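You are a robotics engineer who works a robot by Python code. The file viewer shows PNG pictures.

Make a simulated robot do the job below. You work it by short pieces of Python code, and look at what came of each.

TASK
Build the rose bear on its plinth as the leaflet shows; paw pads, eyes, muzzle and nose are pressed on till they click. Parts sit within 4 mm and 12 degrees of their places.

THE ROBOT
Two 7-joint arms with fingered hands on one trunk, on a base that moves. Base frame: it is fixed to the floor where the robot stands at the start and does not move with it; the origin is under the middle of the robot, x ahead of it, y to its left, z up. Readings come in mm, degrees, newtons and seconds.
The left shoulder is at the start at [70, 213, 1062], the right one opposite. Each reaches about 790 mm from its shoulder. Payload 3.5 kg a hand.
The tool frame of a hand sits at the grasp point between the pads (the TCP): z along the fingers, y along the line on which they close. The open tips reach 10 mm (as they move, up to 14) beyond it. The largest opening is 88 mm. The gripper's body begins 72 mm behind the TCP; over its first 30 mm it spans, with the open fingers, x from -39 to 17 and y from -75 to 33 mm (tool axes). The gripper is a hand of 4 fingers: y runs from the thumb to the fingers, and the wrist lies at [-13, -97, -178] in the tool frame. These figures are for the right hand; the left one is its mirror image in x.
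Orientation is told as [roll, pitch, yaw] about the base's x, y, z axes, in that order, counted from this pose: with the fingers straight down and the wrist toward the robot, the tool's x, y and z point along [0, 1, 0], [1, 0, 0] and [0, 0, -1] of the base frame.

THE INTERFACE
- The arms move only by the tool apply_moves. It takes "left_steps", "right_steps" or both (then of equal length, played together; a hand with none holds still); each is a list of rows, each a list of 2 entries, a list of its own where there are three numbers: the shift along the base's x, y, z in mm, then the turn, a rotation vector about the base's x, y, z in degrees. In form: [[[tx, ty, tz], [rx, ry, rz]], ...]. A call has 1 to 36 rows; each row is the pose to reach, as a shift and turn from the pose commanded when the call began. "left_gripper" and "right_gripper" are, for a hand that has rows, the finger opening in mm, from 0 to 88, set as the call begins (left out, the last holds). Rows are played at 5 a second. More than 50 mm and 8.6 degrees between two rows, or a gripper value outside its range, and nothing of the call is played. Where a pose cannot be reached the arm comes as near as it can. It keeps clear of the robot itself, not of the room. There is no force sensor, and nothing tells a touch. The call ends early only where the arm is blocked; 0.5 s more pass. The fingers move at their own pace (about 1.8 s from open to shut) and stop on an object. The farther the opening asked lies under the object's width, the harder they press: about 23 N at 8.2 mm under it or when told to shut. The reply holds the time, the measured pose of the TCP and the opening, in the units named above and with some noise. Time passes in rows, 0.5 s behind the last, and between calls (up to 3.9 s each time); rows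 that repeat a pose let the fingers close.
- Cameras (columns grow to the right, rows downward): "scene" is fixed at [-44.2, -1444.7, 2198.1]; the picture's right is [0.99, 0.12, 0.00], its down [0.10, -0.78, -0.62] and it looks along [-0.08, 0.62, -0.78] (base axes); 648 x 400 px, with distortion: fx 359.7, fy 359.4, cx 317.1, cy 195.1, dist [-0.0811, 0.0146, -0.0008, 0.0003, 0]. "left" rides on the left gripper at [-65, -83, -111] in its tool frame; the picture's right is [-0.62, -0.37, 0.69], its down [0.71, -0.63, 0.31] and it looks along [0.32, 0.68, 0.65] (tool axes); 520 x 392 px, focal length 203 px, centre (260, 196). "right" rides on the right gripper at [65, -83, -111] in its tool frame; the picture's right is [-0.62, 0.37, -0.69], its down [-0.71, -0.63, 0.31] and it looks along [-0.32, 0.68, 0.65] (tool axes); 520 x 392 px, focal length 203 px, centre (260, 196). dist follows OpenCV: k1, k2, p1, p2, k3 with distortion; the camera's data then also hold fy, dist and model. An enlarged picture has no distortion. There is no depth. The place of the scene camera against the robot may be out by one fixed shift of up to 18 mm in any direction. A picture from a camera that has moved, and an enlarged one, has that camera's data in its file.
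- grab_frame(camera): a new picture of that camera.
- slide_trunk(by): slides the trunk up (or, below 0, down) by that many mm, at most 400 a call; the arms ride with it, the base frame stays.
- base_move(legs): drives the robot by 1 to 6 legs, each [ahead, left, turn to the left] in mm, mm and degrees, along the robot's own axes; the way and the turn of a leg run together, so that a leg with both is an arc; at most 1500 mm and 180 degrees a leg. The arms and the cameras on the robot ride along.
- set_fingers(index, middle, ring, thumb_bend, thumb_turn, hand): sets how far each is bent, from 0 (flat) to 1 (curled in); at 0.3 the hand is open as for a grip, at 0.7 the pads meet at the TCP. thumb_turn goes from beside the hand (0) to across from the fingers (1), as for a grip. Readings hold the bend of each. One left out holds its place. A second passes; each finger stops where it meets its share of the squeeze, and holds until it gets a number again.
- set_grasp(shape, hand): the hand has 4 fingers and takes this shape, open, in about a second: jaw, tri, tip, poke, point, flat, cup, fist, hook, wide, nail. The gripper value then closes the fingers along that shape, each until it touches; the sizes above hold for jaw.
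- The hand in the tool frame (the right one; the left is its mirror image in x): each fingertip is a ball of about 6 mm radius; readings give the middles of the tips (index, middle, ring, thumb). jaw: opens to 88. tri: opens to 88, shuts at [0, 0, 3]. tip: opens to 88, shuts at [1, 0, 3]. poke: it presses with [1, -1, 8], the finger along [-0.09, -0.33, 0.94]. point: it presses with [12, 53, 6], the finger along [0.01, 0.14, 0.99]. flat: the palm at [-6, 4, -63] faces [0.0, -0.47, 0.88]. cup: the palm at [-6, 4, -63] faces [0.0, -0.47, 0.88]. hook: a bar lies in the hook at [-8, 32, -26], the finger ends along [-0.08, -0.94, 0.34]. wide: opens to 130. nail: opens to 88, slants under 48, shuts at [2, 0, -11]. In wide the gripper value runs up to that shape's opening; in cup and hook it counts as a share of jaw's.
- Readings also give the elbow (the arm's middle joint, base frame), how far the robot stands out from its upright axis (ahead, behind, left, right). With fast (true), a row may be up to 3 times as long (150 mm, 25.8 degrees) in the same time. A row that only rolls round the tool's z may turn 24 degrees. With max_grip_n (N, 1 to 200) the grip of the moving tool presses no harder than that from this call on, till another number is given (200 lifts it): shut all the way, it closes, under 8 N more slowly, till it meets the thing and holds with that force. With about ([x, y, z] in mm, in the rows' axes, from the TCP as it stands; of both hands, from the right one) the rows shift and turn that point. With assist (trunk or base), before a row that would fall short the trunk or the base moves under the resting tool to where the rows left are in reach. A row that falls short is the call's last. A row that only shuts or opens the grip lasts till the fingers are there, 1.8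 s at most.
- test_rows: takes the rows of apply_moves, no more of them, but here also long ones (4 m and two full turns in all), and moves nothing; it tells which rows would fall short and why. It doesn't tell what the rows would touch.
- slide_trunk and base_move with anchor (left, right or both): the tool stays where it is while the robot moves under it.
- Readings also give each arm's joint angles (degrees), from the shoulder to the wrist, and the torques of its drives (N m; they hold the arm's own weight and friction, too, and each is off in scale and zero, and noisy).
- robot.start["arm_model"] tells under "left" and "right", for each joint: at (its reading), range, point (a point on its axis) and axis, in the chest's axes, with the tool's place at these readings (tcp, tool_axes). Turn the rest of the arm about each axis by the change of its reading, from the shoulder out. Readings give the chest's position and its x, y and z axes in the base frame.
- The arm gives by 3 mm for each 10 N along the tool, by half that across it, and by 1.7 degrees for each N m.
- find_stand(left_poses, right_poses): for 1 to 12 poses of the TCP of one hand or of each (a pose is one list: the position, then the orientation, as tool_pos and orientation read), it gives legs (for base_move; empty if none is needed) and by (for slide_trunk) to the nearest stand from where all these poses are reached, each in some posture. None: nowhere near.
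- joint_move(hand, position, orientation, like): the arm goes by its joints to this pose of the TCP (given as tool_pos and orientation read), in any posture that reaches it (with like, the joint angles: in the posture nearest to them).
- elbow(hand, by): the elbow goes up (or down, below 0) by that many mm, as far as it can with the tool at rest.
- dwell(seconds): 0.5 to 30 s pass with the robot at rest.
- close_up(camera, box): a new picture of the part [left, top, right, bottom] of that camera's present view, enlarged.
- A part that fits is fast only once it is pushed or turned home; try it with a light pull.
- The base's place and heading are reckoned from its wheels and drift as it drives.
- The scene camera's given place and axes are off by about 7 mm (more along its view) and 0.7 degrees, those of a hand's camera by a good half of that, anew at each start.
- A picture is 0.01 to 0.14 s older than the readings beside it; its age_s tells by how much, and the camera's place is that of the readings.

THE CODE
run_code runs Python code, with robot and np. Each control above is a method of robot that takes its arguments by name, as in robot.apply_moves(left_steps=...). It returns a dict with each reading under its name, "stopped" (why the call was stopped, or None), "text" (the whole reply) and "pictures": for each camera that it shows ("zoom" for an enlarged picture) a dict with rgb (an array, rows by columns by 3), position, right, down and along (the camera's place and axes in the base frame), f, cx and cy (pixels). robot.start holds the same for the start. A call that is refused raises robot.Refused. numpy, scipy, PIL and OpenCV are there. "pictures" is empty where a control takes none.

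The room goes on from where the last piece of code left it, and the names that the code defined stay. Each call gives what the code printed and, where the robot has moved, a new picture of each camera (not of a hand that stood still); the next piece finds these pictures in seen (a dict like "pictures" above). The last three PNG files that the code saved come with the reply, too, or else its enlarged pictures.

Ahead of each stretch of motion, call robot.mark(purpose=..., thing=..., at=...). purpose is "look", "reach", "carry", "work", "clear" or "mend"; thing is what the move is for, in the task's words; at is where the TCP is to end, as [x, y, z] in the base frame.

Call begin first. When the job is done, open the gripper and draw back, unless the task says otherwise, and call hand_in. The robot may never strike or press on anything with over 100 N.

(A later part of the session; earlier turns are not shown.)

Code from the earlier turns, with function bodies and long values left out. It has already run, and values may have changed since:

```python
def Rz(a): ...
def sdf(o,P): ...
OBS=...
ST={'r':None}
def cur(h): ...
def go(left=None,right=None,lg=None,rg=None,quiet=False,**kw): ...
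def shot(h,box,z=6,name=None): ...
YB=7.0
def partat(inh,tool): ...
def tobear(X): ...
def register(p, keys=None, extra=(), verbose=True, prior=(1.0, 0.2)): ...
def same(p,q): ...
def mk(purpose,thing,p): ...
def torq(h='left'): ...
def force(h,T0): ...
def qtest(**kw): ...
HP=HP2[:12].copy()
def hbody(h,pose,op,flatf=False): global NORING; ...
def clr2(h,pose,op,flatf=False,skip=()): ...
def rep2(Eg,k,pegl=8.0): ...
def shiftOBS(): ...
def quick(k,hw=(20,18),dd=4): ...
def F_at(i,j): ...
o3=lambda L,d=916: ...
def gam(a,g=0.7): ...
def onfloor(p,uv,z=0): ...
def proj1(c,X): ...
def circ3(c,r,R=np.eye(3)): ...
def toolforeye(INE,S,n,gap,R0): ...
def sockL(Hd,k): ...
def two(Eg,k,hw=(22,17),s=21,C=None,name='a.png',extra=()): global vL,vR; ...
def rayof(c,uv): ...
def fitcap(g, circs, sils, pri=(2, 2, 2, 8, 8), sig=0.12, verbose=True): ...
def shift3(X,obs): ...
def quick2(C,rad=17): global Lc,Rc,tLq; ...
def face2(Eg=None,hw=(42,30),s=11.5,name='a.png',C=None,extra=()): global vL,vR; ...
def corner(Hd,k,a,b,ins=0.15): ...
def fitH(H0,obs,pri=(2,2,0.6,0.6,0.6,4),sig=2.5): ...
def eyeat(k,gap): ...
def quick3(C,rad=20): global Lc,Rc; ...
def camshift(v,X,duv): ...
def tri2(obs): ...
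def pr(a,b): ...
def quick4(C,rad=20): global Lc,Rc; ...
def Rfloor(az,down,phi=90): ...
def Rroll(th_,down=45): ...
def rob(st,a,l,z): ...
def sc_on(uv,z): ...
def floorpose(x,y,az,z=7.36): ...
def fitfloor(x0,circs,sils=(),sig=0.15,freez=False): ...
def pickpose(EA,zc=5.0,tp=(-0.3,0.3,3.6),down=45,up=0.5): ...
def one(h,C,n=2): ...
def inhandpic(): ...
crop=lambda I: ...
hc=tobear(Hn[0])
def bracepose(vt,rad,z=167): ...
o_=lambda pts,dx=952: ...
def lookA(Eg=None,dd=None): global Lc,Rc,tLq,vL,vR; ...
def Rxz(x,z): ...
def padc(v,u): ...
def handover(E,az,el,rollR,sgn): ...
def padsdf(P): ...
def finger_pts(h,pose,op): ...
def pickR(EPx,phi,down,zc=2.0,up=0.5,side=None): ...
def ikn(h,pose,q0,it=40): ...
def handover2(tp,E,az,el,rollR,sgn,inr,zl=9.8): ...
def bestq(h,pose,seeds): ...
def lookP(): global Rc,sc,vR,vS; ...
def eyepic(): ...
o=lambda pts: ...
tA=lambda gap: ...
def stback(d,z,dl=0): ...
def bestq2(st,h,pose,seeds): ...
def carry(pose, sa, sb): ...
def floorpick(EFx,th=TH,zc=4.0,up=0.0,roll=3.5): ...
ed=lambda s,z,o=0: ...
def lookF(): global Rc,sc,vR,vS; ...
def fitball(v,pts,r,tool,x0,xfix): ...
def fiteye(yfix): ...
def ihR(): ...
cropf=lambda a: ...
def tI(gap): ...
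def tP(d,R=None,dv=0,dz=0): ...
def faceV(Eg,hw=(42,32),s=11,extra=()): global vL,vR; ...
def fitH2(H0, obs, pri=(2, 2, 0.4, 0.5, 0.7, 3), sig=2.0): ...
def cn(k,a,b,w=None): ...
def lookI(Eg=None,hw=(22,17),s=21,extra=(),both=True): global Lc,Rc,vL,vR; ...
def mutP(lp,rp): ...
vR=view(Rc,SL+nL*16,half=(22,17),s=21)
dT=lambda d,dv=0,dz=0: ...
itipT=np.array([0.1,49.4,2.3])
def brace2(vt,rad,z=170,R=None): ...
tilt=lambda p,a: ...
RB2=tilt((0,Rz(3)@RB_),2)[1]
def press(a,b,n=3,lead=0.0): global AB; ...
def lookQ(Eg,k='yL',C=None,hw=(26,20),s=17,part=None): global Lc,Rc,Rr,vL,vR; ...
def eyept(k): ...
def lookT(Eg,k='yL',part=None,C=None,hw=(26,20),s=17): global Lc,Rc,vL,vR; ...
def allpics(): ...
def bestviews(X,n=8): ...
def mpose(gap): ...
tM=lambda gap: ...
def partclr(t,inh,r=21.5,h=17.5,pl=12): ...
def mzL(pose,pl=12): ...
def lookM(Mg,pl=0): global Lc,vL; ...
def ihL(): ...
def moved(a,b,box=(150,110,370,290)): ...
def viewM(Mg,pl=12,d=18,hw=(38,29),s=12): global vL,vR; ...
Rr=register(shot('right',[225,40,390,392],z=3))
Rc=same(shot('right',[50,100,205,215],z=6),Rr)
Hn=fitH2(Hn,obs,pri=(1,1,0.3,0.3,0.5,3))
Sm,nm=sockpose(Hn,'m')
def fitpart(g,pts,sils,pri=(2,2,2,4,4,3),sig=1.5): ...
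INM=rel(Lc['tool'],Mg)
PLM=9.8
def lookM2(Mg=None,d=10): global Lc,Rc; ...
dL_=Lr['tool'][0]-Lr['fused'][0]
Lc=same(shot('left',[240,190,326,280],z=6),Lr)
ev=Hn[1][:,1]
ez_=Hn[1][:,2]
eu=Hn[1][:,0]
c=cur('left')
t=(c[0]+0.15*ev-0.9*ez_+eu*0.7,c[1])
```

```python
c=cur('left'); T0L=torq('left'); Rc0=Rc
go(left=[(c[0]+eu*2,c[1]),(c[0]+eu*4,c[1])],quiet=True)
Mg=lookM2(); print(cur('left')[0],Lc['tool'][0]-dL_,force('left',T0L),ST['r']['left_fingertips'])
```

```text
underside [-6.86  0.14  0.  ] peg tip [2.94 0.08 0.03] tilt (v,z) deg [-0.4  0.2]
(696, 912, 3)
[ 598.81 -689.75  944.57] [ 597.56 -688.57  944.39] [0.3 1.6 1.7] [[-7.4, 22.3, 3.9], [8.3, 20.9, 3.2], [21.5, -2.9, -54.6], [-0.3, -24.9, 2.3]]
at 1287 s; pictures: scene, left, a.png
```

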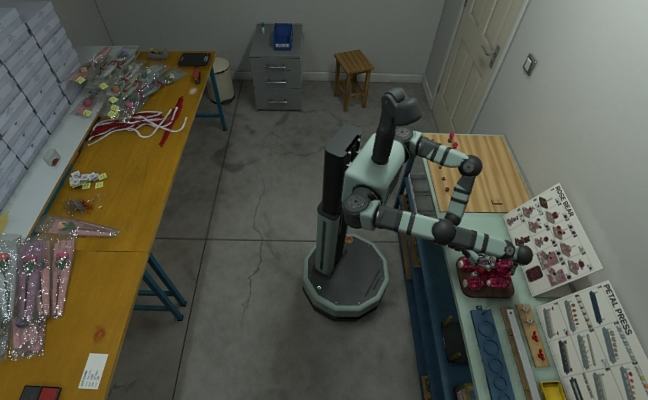

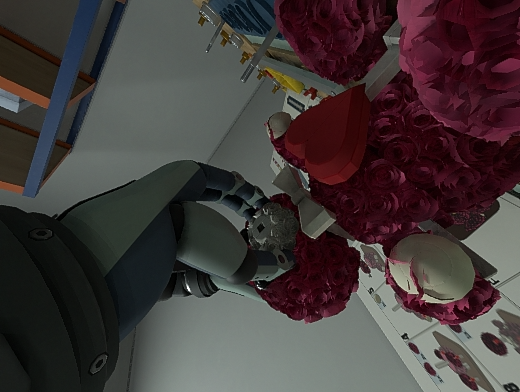

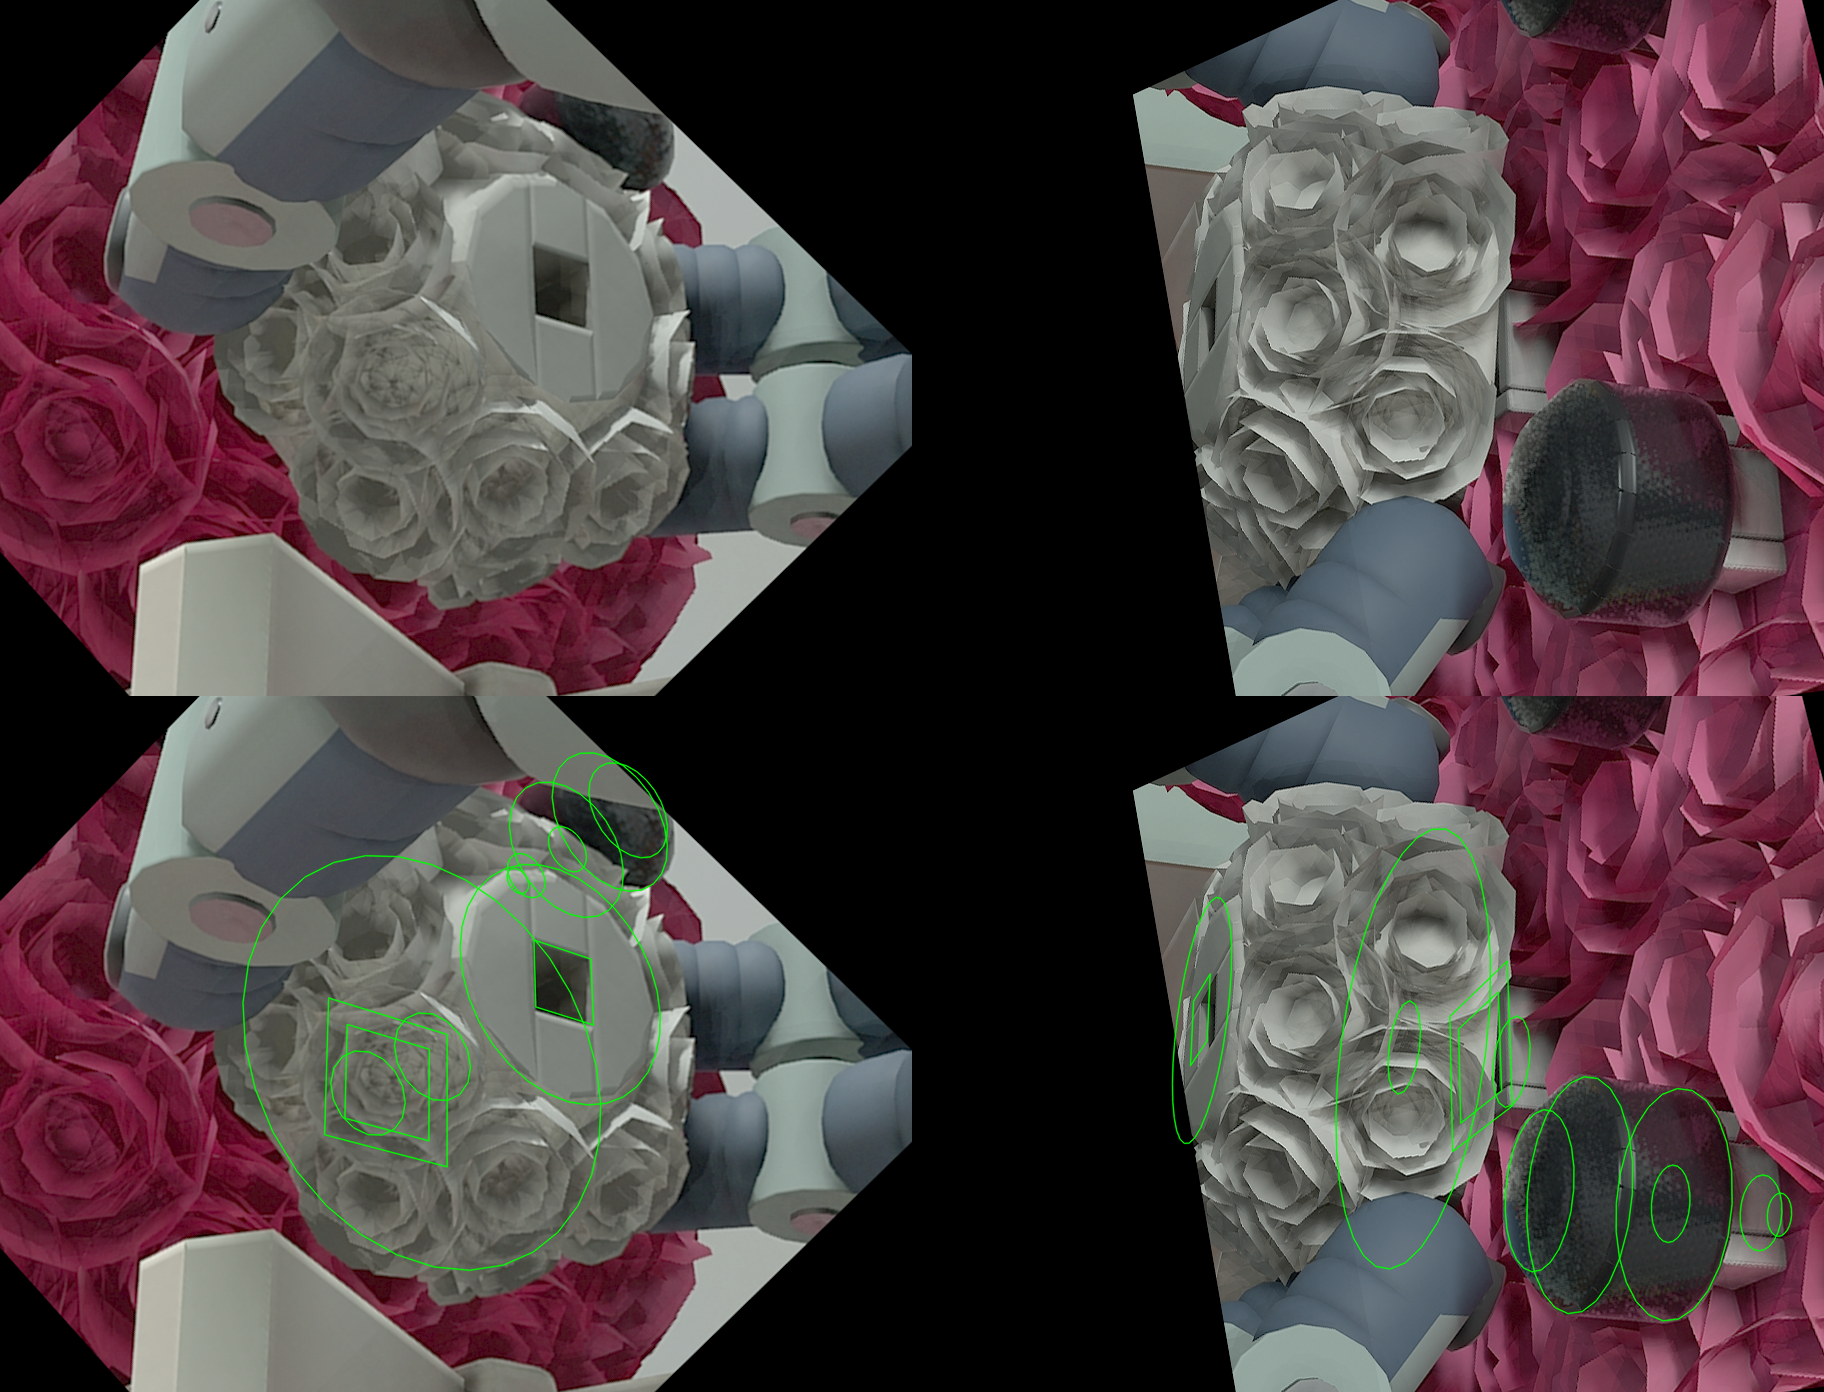

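```python
c=cur('left')
go(left=[(c[0]+eu*2.5-ev*0.2,c[1]),(c[0]+eu*4.8-ev*0.4,c[1])],quiet=True)
Mg=lookM2(); print(cur('left')[0],Lc['tool'][0]-dL_,force('left',T0L),ST['r']['left_fingertips'])
```

```text
underside [-2.41 -1.01  0.6 ] peg tip [ 7.38 -1.08  0.64] tilt (v,z) deg [-0.4  0.2]
(696, 912, 3)
[ 603.62 -689.91  944.58] [ 602.05 -689.48  945.  ] [2.1 1.8 1.8] [[-7.4, 22.3, 3.9], [8.3, 20.9, 3.2], [21.5, -2.9, -54.6], [-0.3, -24.9, 2.3]]
at 1288 s; pictures: scene, left, a.png
```

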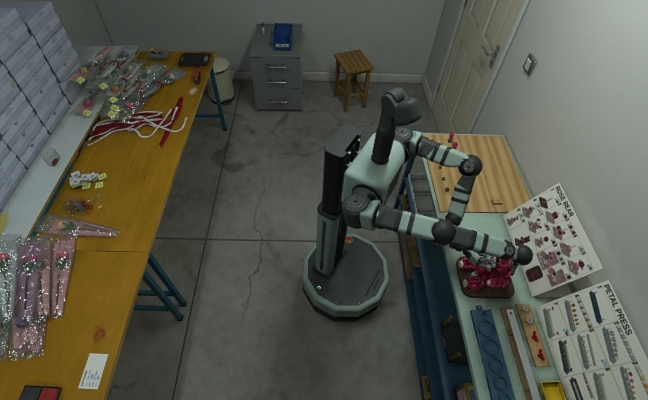

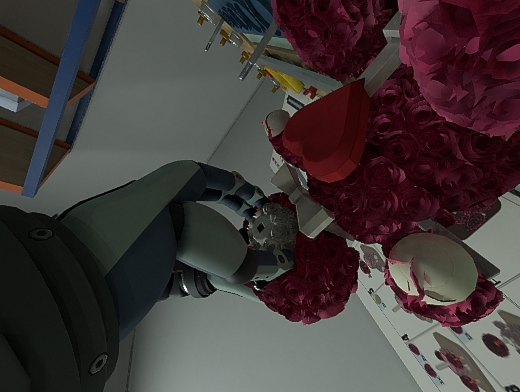

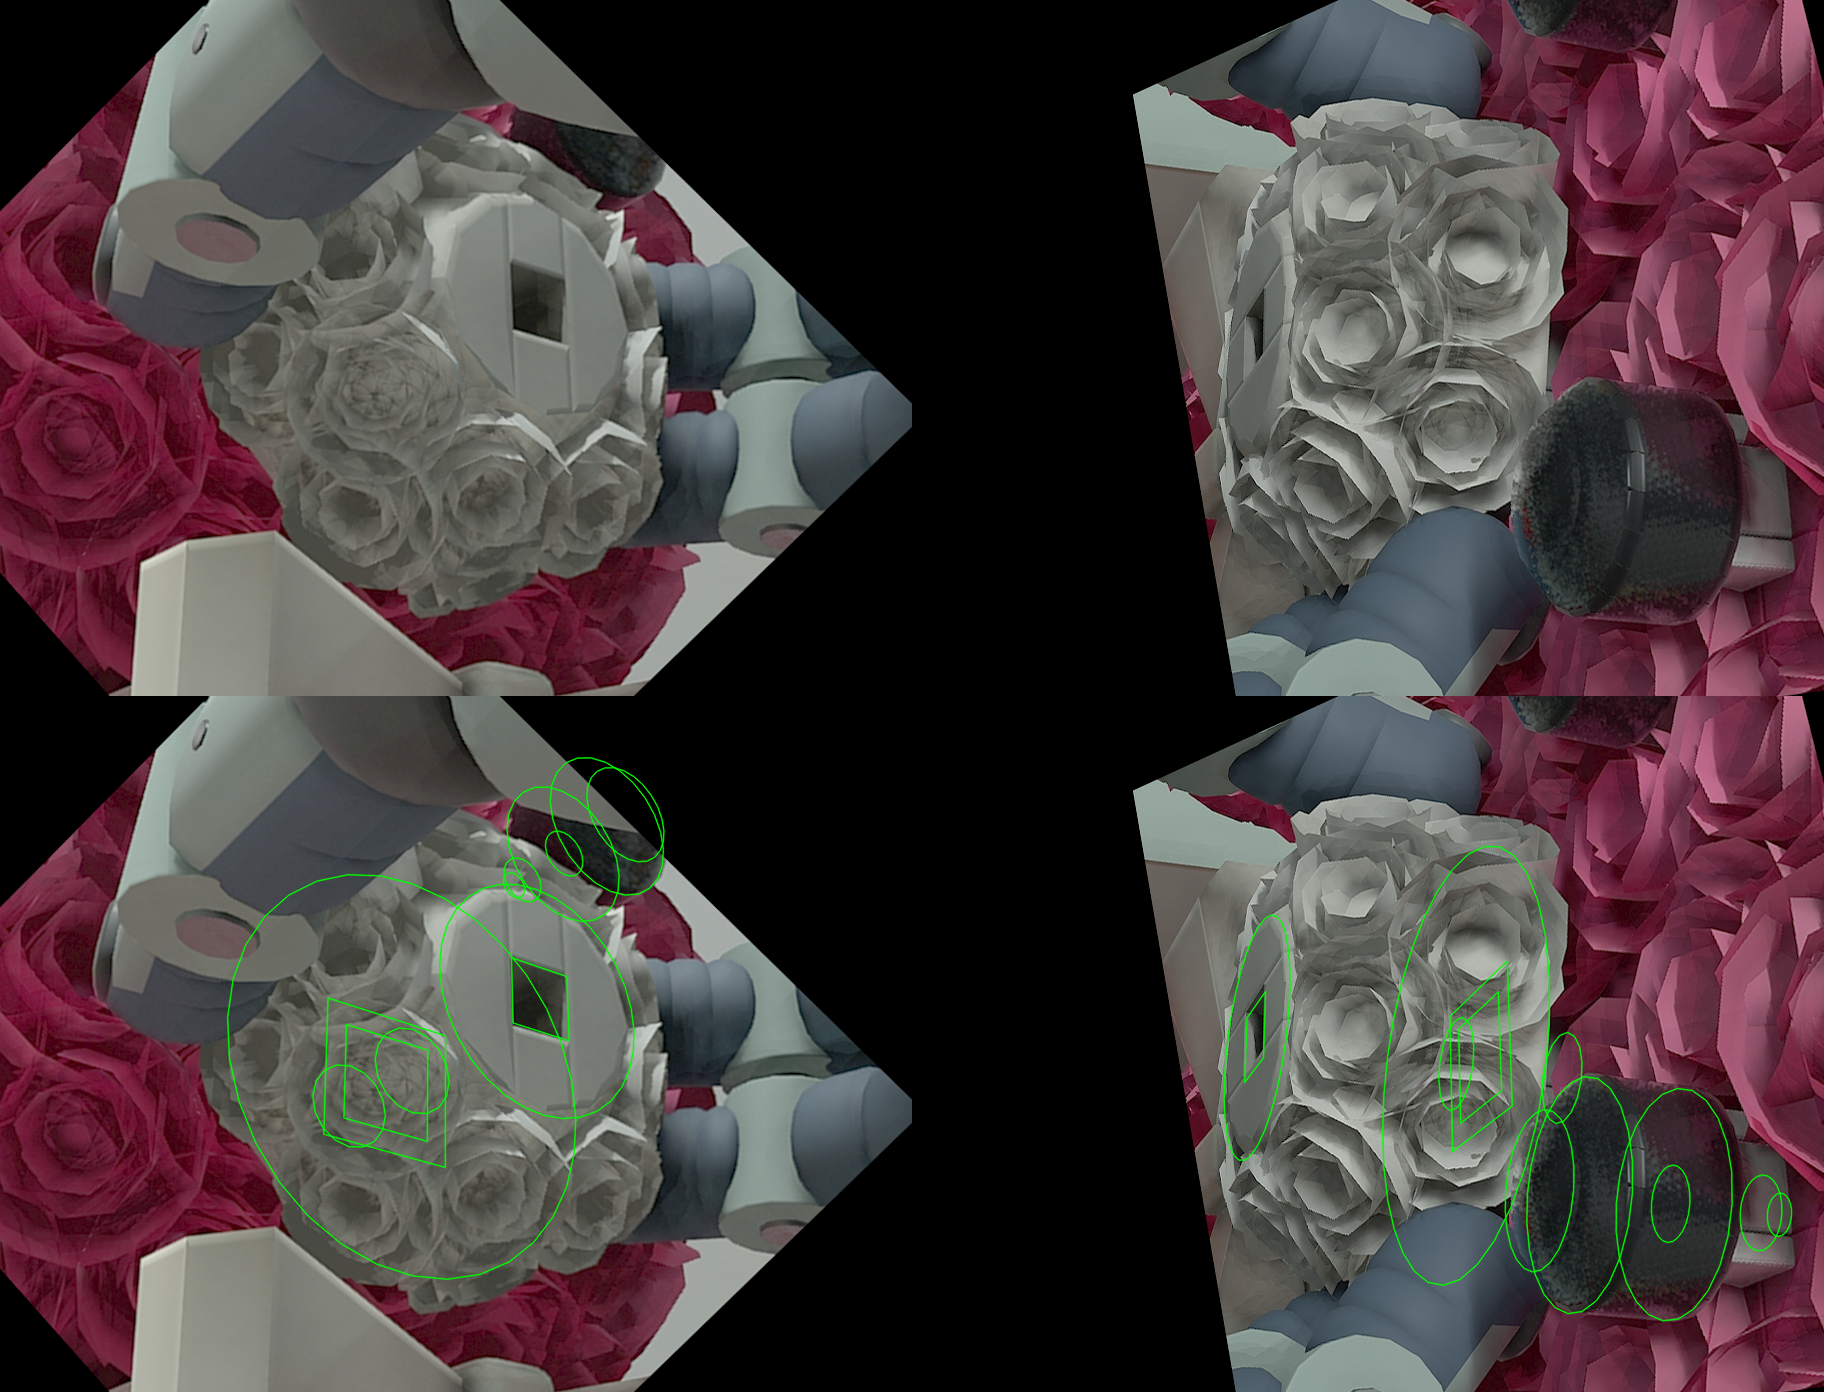

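```python
print(hc,HP, tobear(cur('right')[0]), np.round(tobear(cur('right')[0]+cur('right')[1]@itipT),1))
print(OBS.keys()); print(OBS.get('head'))
print(np.round(Rz(-YB)@RB2,2))
print('now',clr2('right',cur('right'),88), tobear(Sm))
for z in (170,165,160,155,150):
  for vt in (0,3):
    for rad in (67,60):
        p=brace2(vt,rad,z=z,R=RB2); P,rr=hbody('right',p,88); d=sdf(OBS['head'],P)-rr; o=np.argsort(d)[:3]
        print(z,vt,rad,clr2('right',p,88,skip=('head',)),[(int(i),round(float(d[i]),1)) for i in o],qtest(right=[p])[0])
```

```text
[ -1.71   0.12 119.41] [ 90.32   6.29  39.4   75.17   6.04 -35.95  20.97  58.57   4.87 -36.42  27.98   6.38] [ 36.96 -33.12 172.65] [ 68.4   5.  170.8]
dict_keys(['table', 'board', 'wall', 'plinth', 'post', 'hsock', 'press', 'presspin', 'belly', 'legR', 'eye1', 'muzzle', 'nose', 'ear1', 'ear2', 'crown', 'leaflet', 'legL', 'tail', 'pad1', 'pad2', 'chest', 'bar', 'pegL', 'pegR', 'hholder', 'heart', 'crest', 'collar', 'bow', 'armR', 'armL', 'head', 'earsL', 'earsR'])
('ell', array([ 654.5 , -684.77,  959.48]), (49, 56, 47), np.float64(5.323240366508528))
[[-0.75  0.63  0.19]
 [ 0.61  0.78 -0.15]
 [-0.24  0.01 -0.97]]
now (5.9, 'head') [-39.2    0.8  146.97]
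170 0 67 (10.6, 'earsR') [(0, 6.0), (25, 7.4), (1, 7.7)] True
170 0 60 (10.6, 'earsR') [(0, -0.9), (1, 1.2), (25, 2.8)] True
170 3 67 (7.9, 'earsR') [(0, 6.2), (25, 6.5), (26, 7.2)] True
170 3 60 (7.9, 'earsR') [(0, -0.8), (1, 1.6), (25, 1.8)] True
165 0 67 (9.4, 'earsR') [(25, 4.2), (26, 5.2), (0, 5.7)] True
165 0 60 (9.4, 'earsR') [(0, -1.3), (25, -0.7), (1, -0.6)] True
165 3 67 (6.4, 'earsR') [(25, 3.3), (26, 3.6), (0, 5.9)] True
165 3 60 (6.4, 'earsR') [(25, -1.7), (0, -1.1), (1, -0.2)] True
160 0 67 (7.3, 'earsR') [(25, 1.3), (26, 1.9), (2, 3.9)] True
160 0 60 (7.3, 'earsR') [(25, -3.9), (1, -1.9), (2, -1.6)] True
160 3 67 (5.5, 'earsR') [(26, 0.2), (25, 0.3), (2, 4.1)] True
160 3 60 (5.5, 'earsR') [(25, -4.9), (26, -3.3), (1, -1.6)] True
155 0 67 (3.8, 'earsR') [(25, -1.3), (26, -1.1), (2, 1.1)] True
155 0 60 (3.8, 'earsR') [(25, -6.7), (26, -4.8), (2, -4.7)] True
155 3 67 (1.6, 'earsR') [(26, -2.9), (25, -2.3), (2, 1.4)] True
155 3 60 (1.6, 'earsR') [(25, -7.9), (26, -6.6), (2, -4.4)] True
150 0 67 (1.4, 'earsR') [(26, -3.8), (25, -3.5), (2, -1.3)] True
150 0 60 (1.4, 'earsR') [(25, -9.3), (26, -7.7), (2, -7.4)] True
150 3 67 (-1.4, 'earsR') [(26, -5.7), (25, -4.6), (2, -1.1)] True
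150 3 60 (-1.4, 'earsR') [(25, -10.4), (26, -9.7), (2, -7.1)] True
at 1288 s; pictures: scene
```

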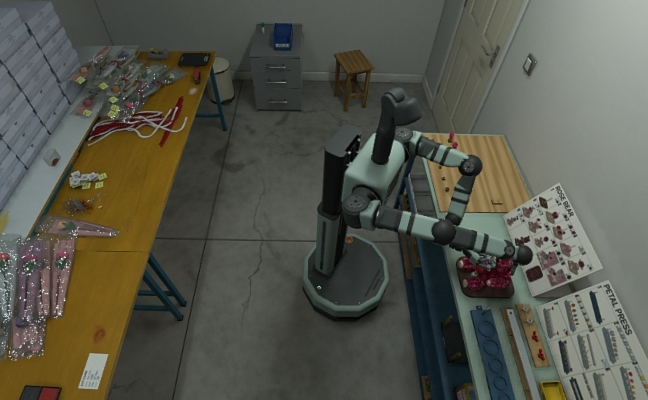

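```python
mk('work','muzzle',cur('left')[0]+eu*8)
cL=cur('left'); cR=brace2(1.5,67,z=165,R=RB2); n_=-eu; lat=np.zeros(3); T0R=torq('right'); AB=[0,0]
# right slides to the new line while closing in; left waits till the finger is there
ps=[(cL,(cur('right')[0]*0.4+cR[0]*0.6+n_*2.5,cR[1])),pr(0,5.5),pr(0,8.2),pr(0.6,10.2),pr(1.6,11.5)]
go(left=[p[0] for p in ps],right=[p[1] for p in ps],quiet=True); AB=[1.6,11.5]
print(ST['r']['stopped'],'FL',force('left',T0L),'FR',force('right',T0R),ST['r']['left_fingertips'],ST['r']['right_fingertips'][0])
Rr=register('right',[225,40,390,392],z=3) if False else Rr
import inspect
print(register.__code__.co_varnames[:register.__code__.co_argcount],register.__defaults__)
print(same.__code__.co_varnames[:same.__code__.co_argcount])
Lc=shot('left',[240,190,326,280],z=6); Lc['position']=Lc['position']+dL_; Lc['tool']=(Lc['tool'][0]+dL_,Lc['tool'][1])
Rc=shot('right',[90,100,205,215],z=6)
Mg=partat(INM,Lc['tool']); rep2(Mg,'m',PLM); viewM(Mg,PLM,d=5)
```

```text
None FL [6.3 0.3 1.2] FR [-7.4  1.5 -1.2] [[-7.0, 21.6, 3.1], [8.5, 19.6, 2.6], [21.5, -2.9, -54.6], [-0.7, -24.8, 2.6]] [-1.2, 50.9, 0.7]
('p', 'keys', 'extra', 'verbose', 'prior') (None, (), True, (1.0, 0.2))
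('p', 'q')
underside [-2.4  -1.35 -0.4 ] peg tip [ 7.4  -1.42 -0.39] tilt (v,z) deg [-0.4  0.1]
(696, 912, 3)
at 1289 s; pictures: scene, right, a.png
```

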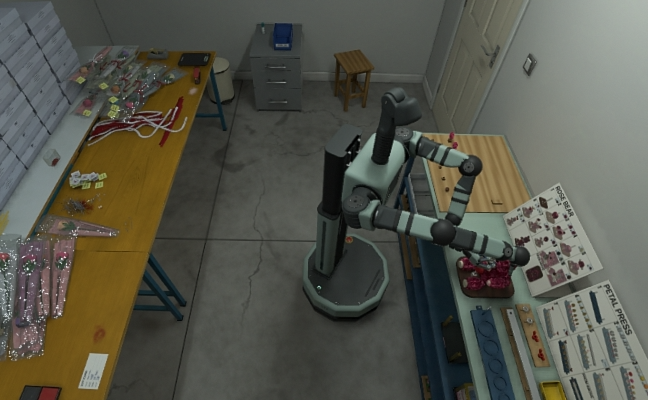

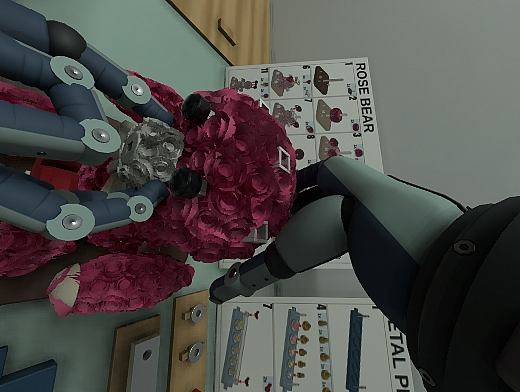

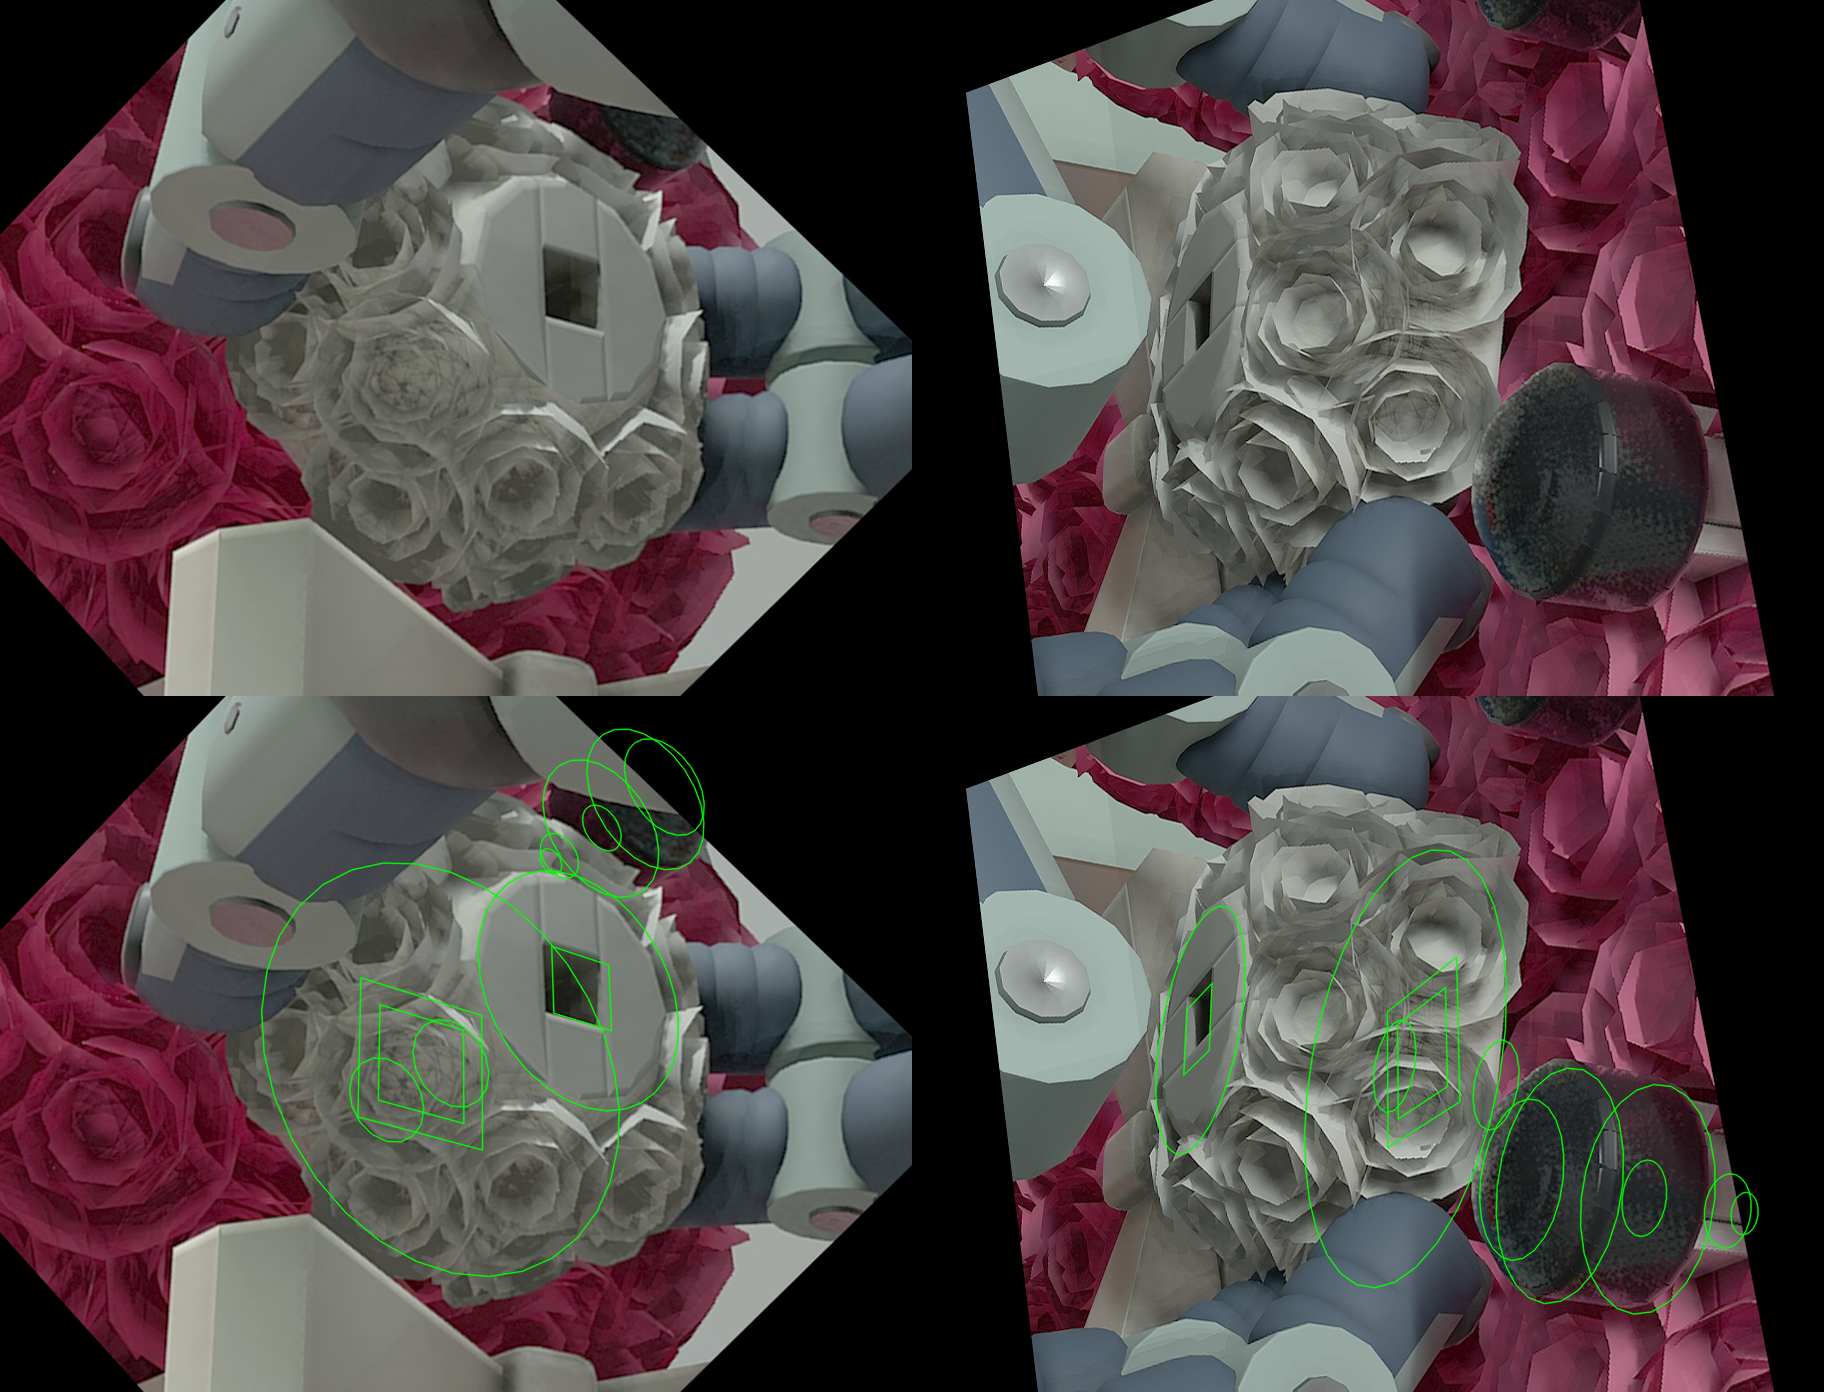

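```python
def lookP(d=5):
    global Lc,Rc,Mg
    Lc=shot('left',[240,190,326,280],z=6); Lc['position']=Lc['position']+dL_; Lc['tool']=(Lc['tool'][0]+dL_,Lc['tool'][1])
    Rc=shot('right',[105,100,220,215],z=6)
    Mg=partat(INM,Lc['tool']); rep2(Mg,'m',PLM); viewM(Mg,PLM,d=d); print(ST['r']['left_fingertips'])
press(5.8,17.5,n=3); lookP()
```

```text
None FL [13.4 -2.6 -1.3] FR [-6.9  1.8 -9.5] [-7.0, 21.6, 3.1] [-0.5, 51.8, 1.1]
underside [-1.   -1.26  0.14] peg tip [ 8.8  -1.33  0.13] tilt (v,z) deg [-0.4 -0.1]
(696, 912, 3)
[[-7.0, 21.6, 3.1], [8.5, 19.6, 2.6], [21.5, -2.9, -54.6], [1.0, -25.9, 3.4]]
at 1290 s; pictures: scene, right, a.png
```

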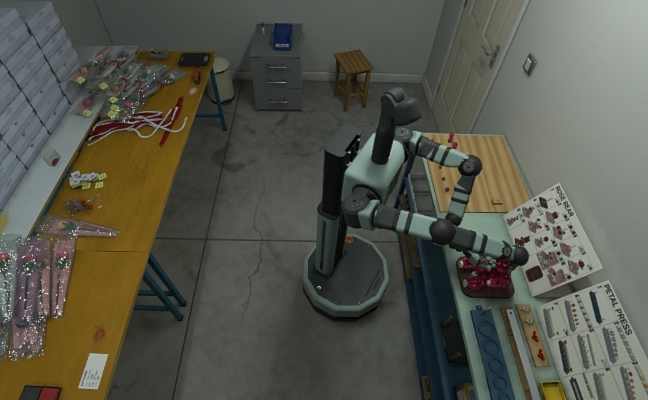

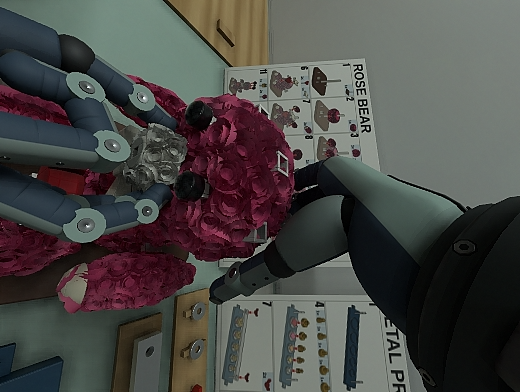

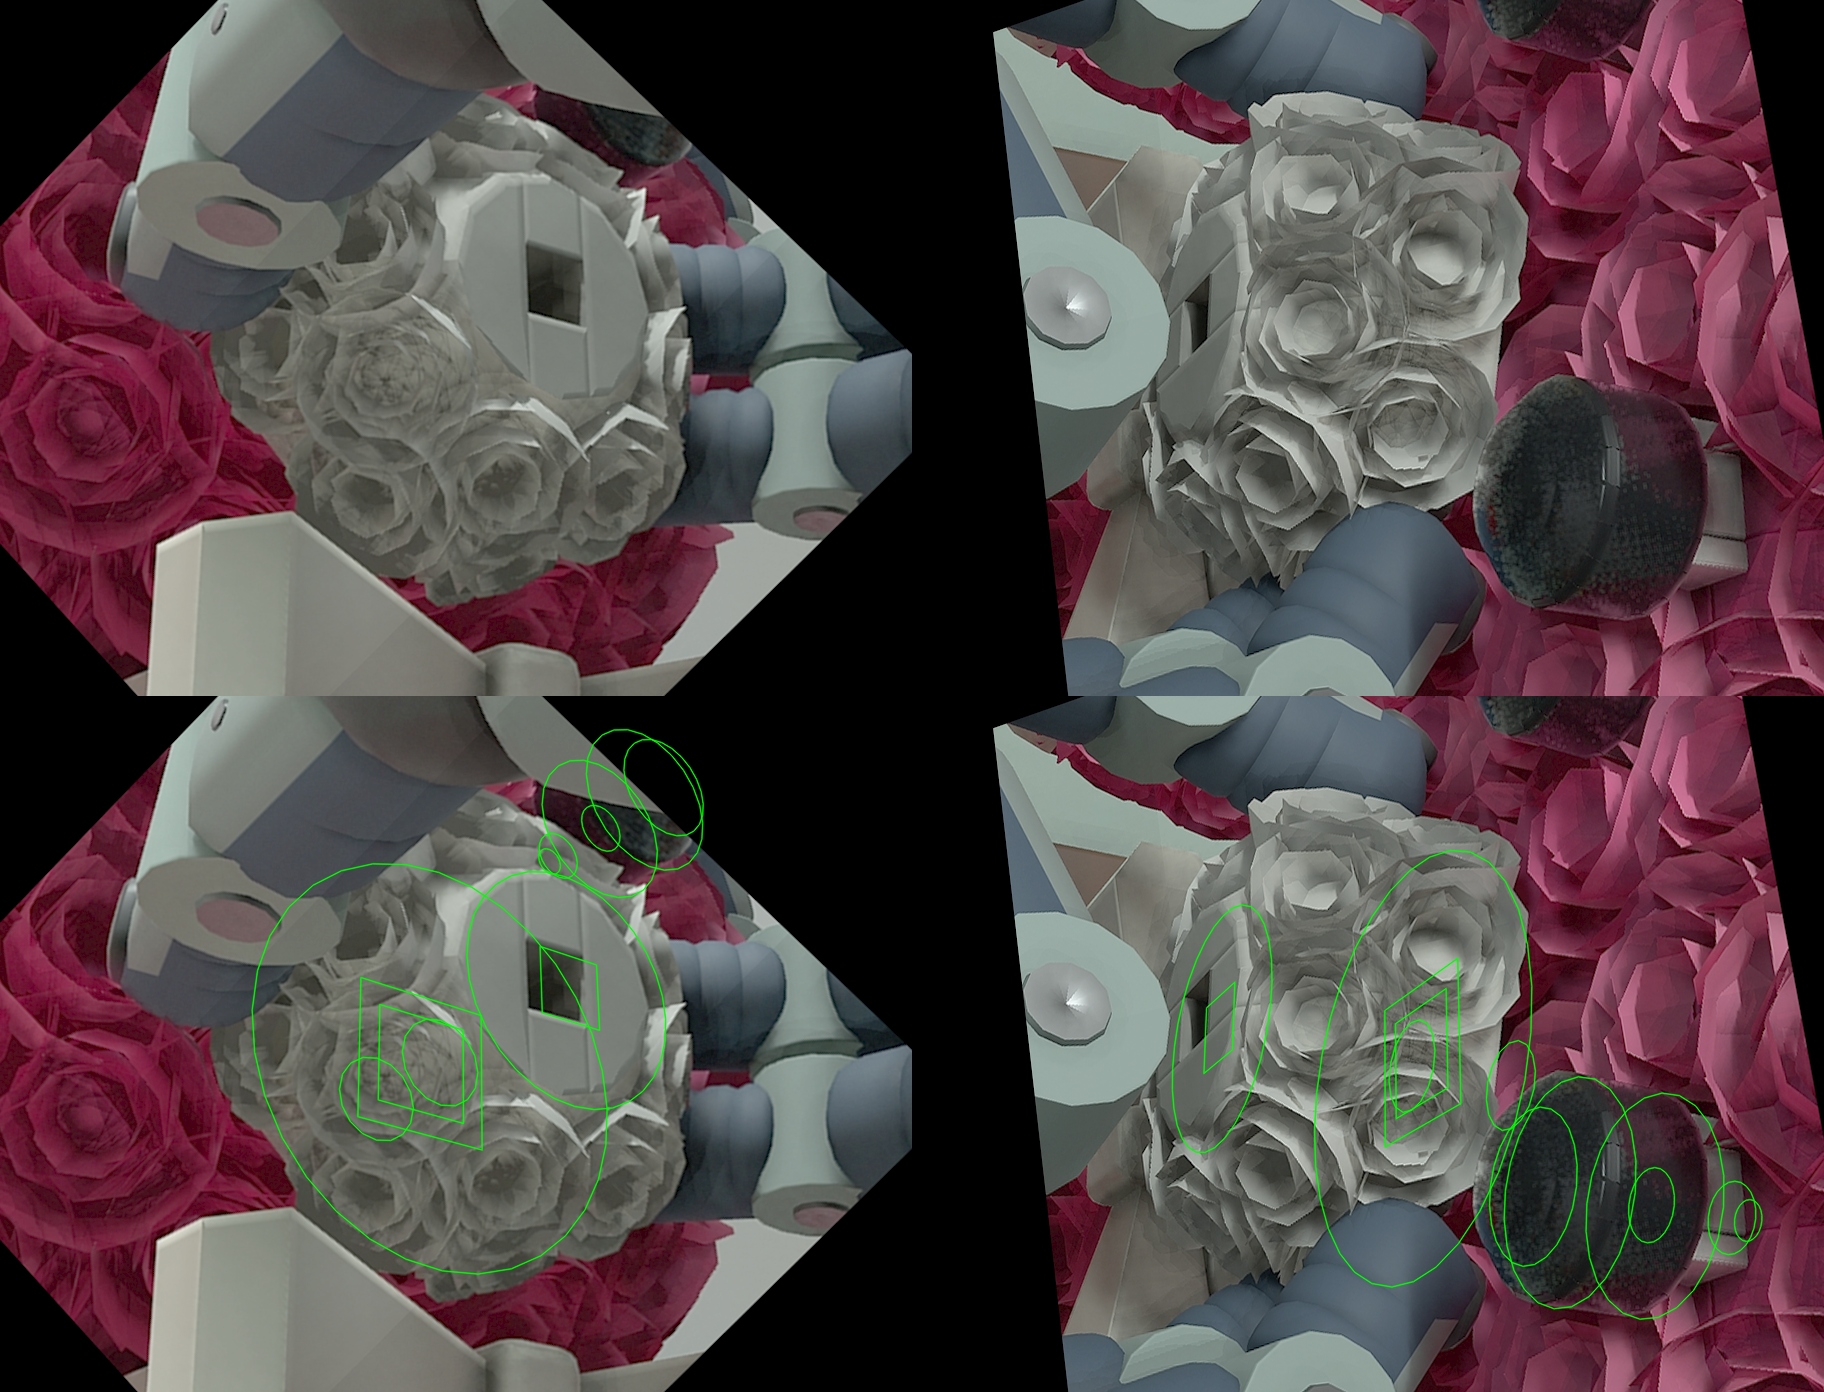

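```python
RcA=Rc
press(11.3,24,n=3); lookP()
```

```text
None FL [22.2 -4.3 -1.4] FR [ -9.4   1.9 -14. ] [-7.0, 20.5, 3.0] [-1.6, 51.9, -0.1]
underside [ 0.2  -1.95 -0.24] peg tip [10.   -2.04 -0.29] tilt (v,z) deg [-0.5 -0.3]
(696, 912, 3)
[[-7.0, 20.5, 3.0], [8.8, 19.9, 3.0], [21.5, -2.9, -54.6], [0.7, -25.2, 1.6]]
at 1291 s; pictures: scene, right, a.png
```

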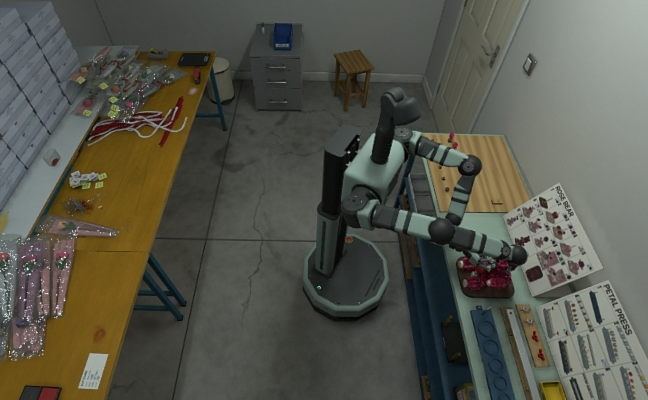

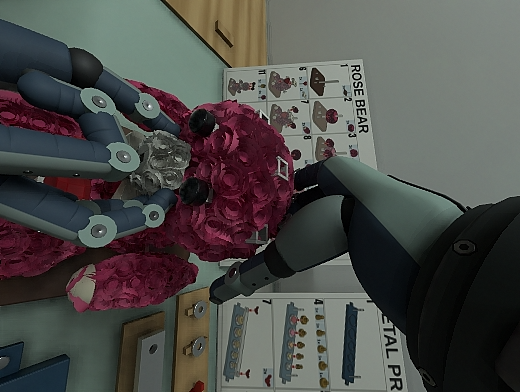

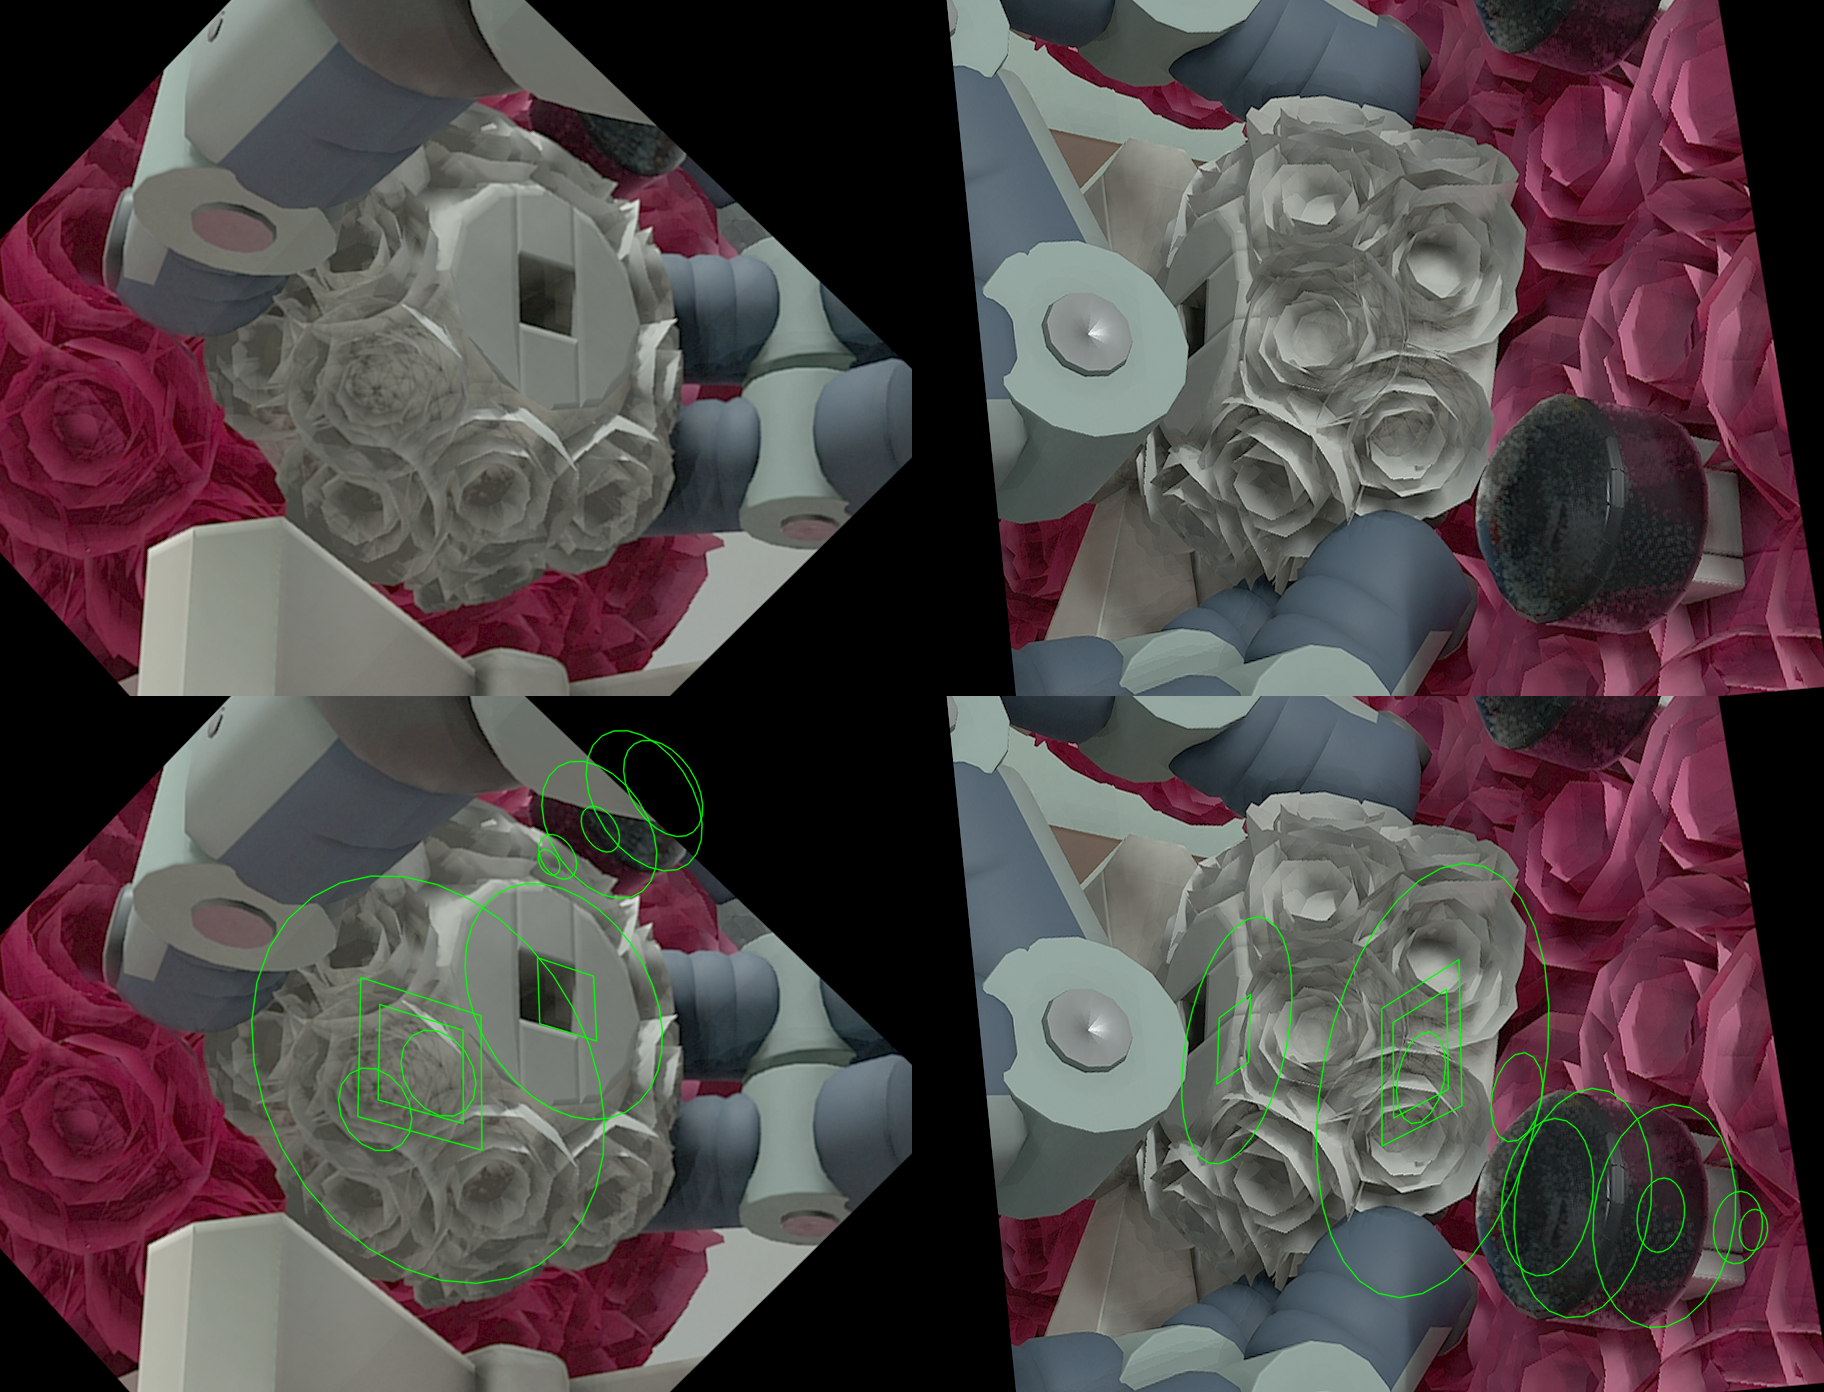

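```python
ps=[pr(*x) for x in [(8,20),(4.8,15.5),(2,11),(0.9,7),(0.5,3),(0.5,0)]]
go(left=[p[0] for p in ps],right=[p[1] for p in ps],quiet=True); AB=[0.5,0]
print(ST['r']['stopped'],'FL',force('left',T0L))
Rr0=Rr
Rr=register(shot('right',[225,40,390,392],z=3))
print(np.round(Rr['position']-shot('right',[225,40,390,392],z=1)['position'],2))
def lookP(d=5):
    global Lc,Rc,Mg
    Lc=shot('left',[240,190,326,280],z=6); Lc['position']=Lc['position']+dL_; Lc['tool']=(Lc['tool'][0]+dL_,Lc['tool'][1])
    Rc=same(shot('right',[95,100,210,215],z=6),Rr)
    Mg=partat(INM,Lc['tool']); rep2(Mg,'m',PLM); viewM(Mg,PLM,d=d); print(ST['r']['left_fingertips'])
lookP(); RcA=Rc; vRA=vR
```

```text
None FL [3.5 1.1 1.2]
reg right 279 d [-1.2   0.09 -0.86  0.05  0.04  0.08] rms 0.06 true-cmd [-3.63  1.36 -0.82] [0.05 0.16 0.11]
[-1.1  -0.12 -0.81]
underside [-2.76 -1.79 -0.48] peg tip [ 7.04 -1.82 -0.5 ] tilt (v,z) deg [-0.2 -0.1]
(696, 912, 3)
[[-6.6, 21.0, 3.0], [8.0, 19.9, 3.1], [21.5, -2.9, -54.6], [0.7, -25.2, 1.6]]
at 1294 s; pictures: scene, right, a.png
```

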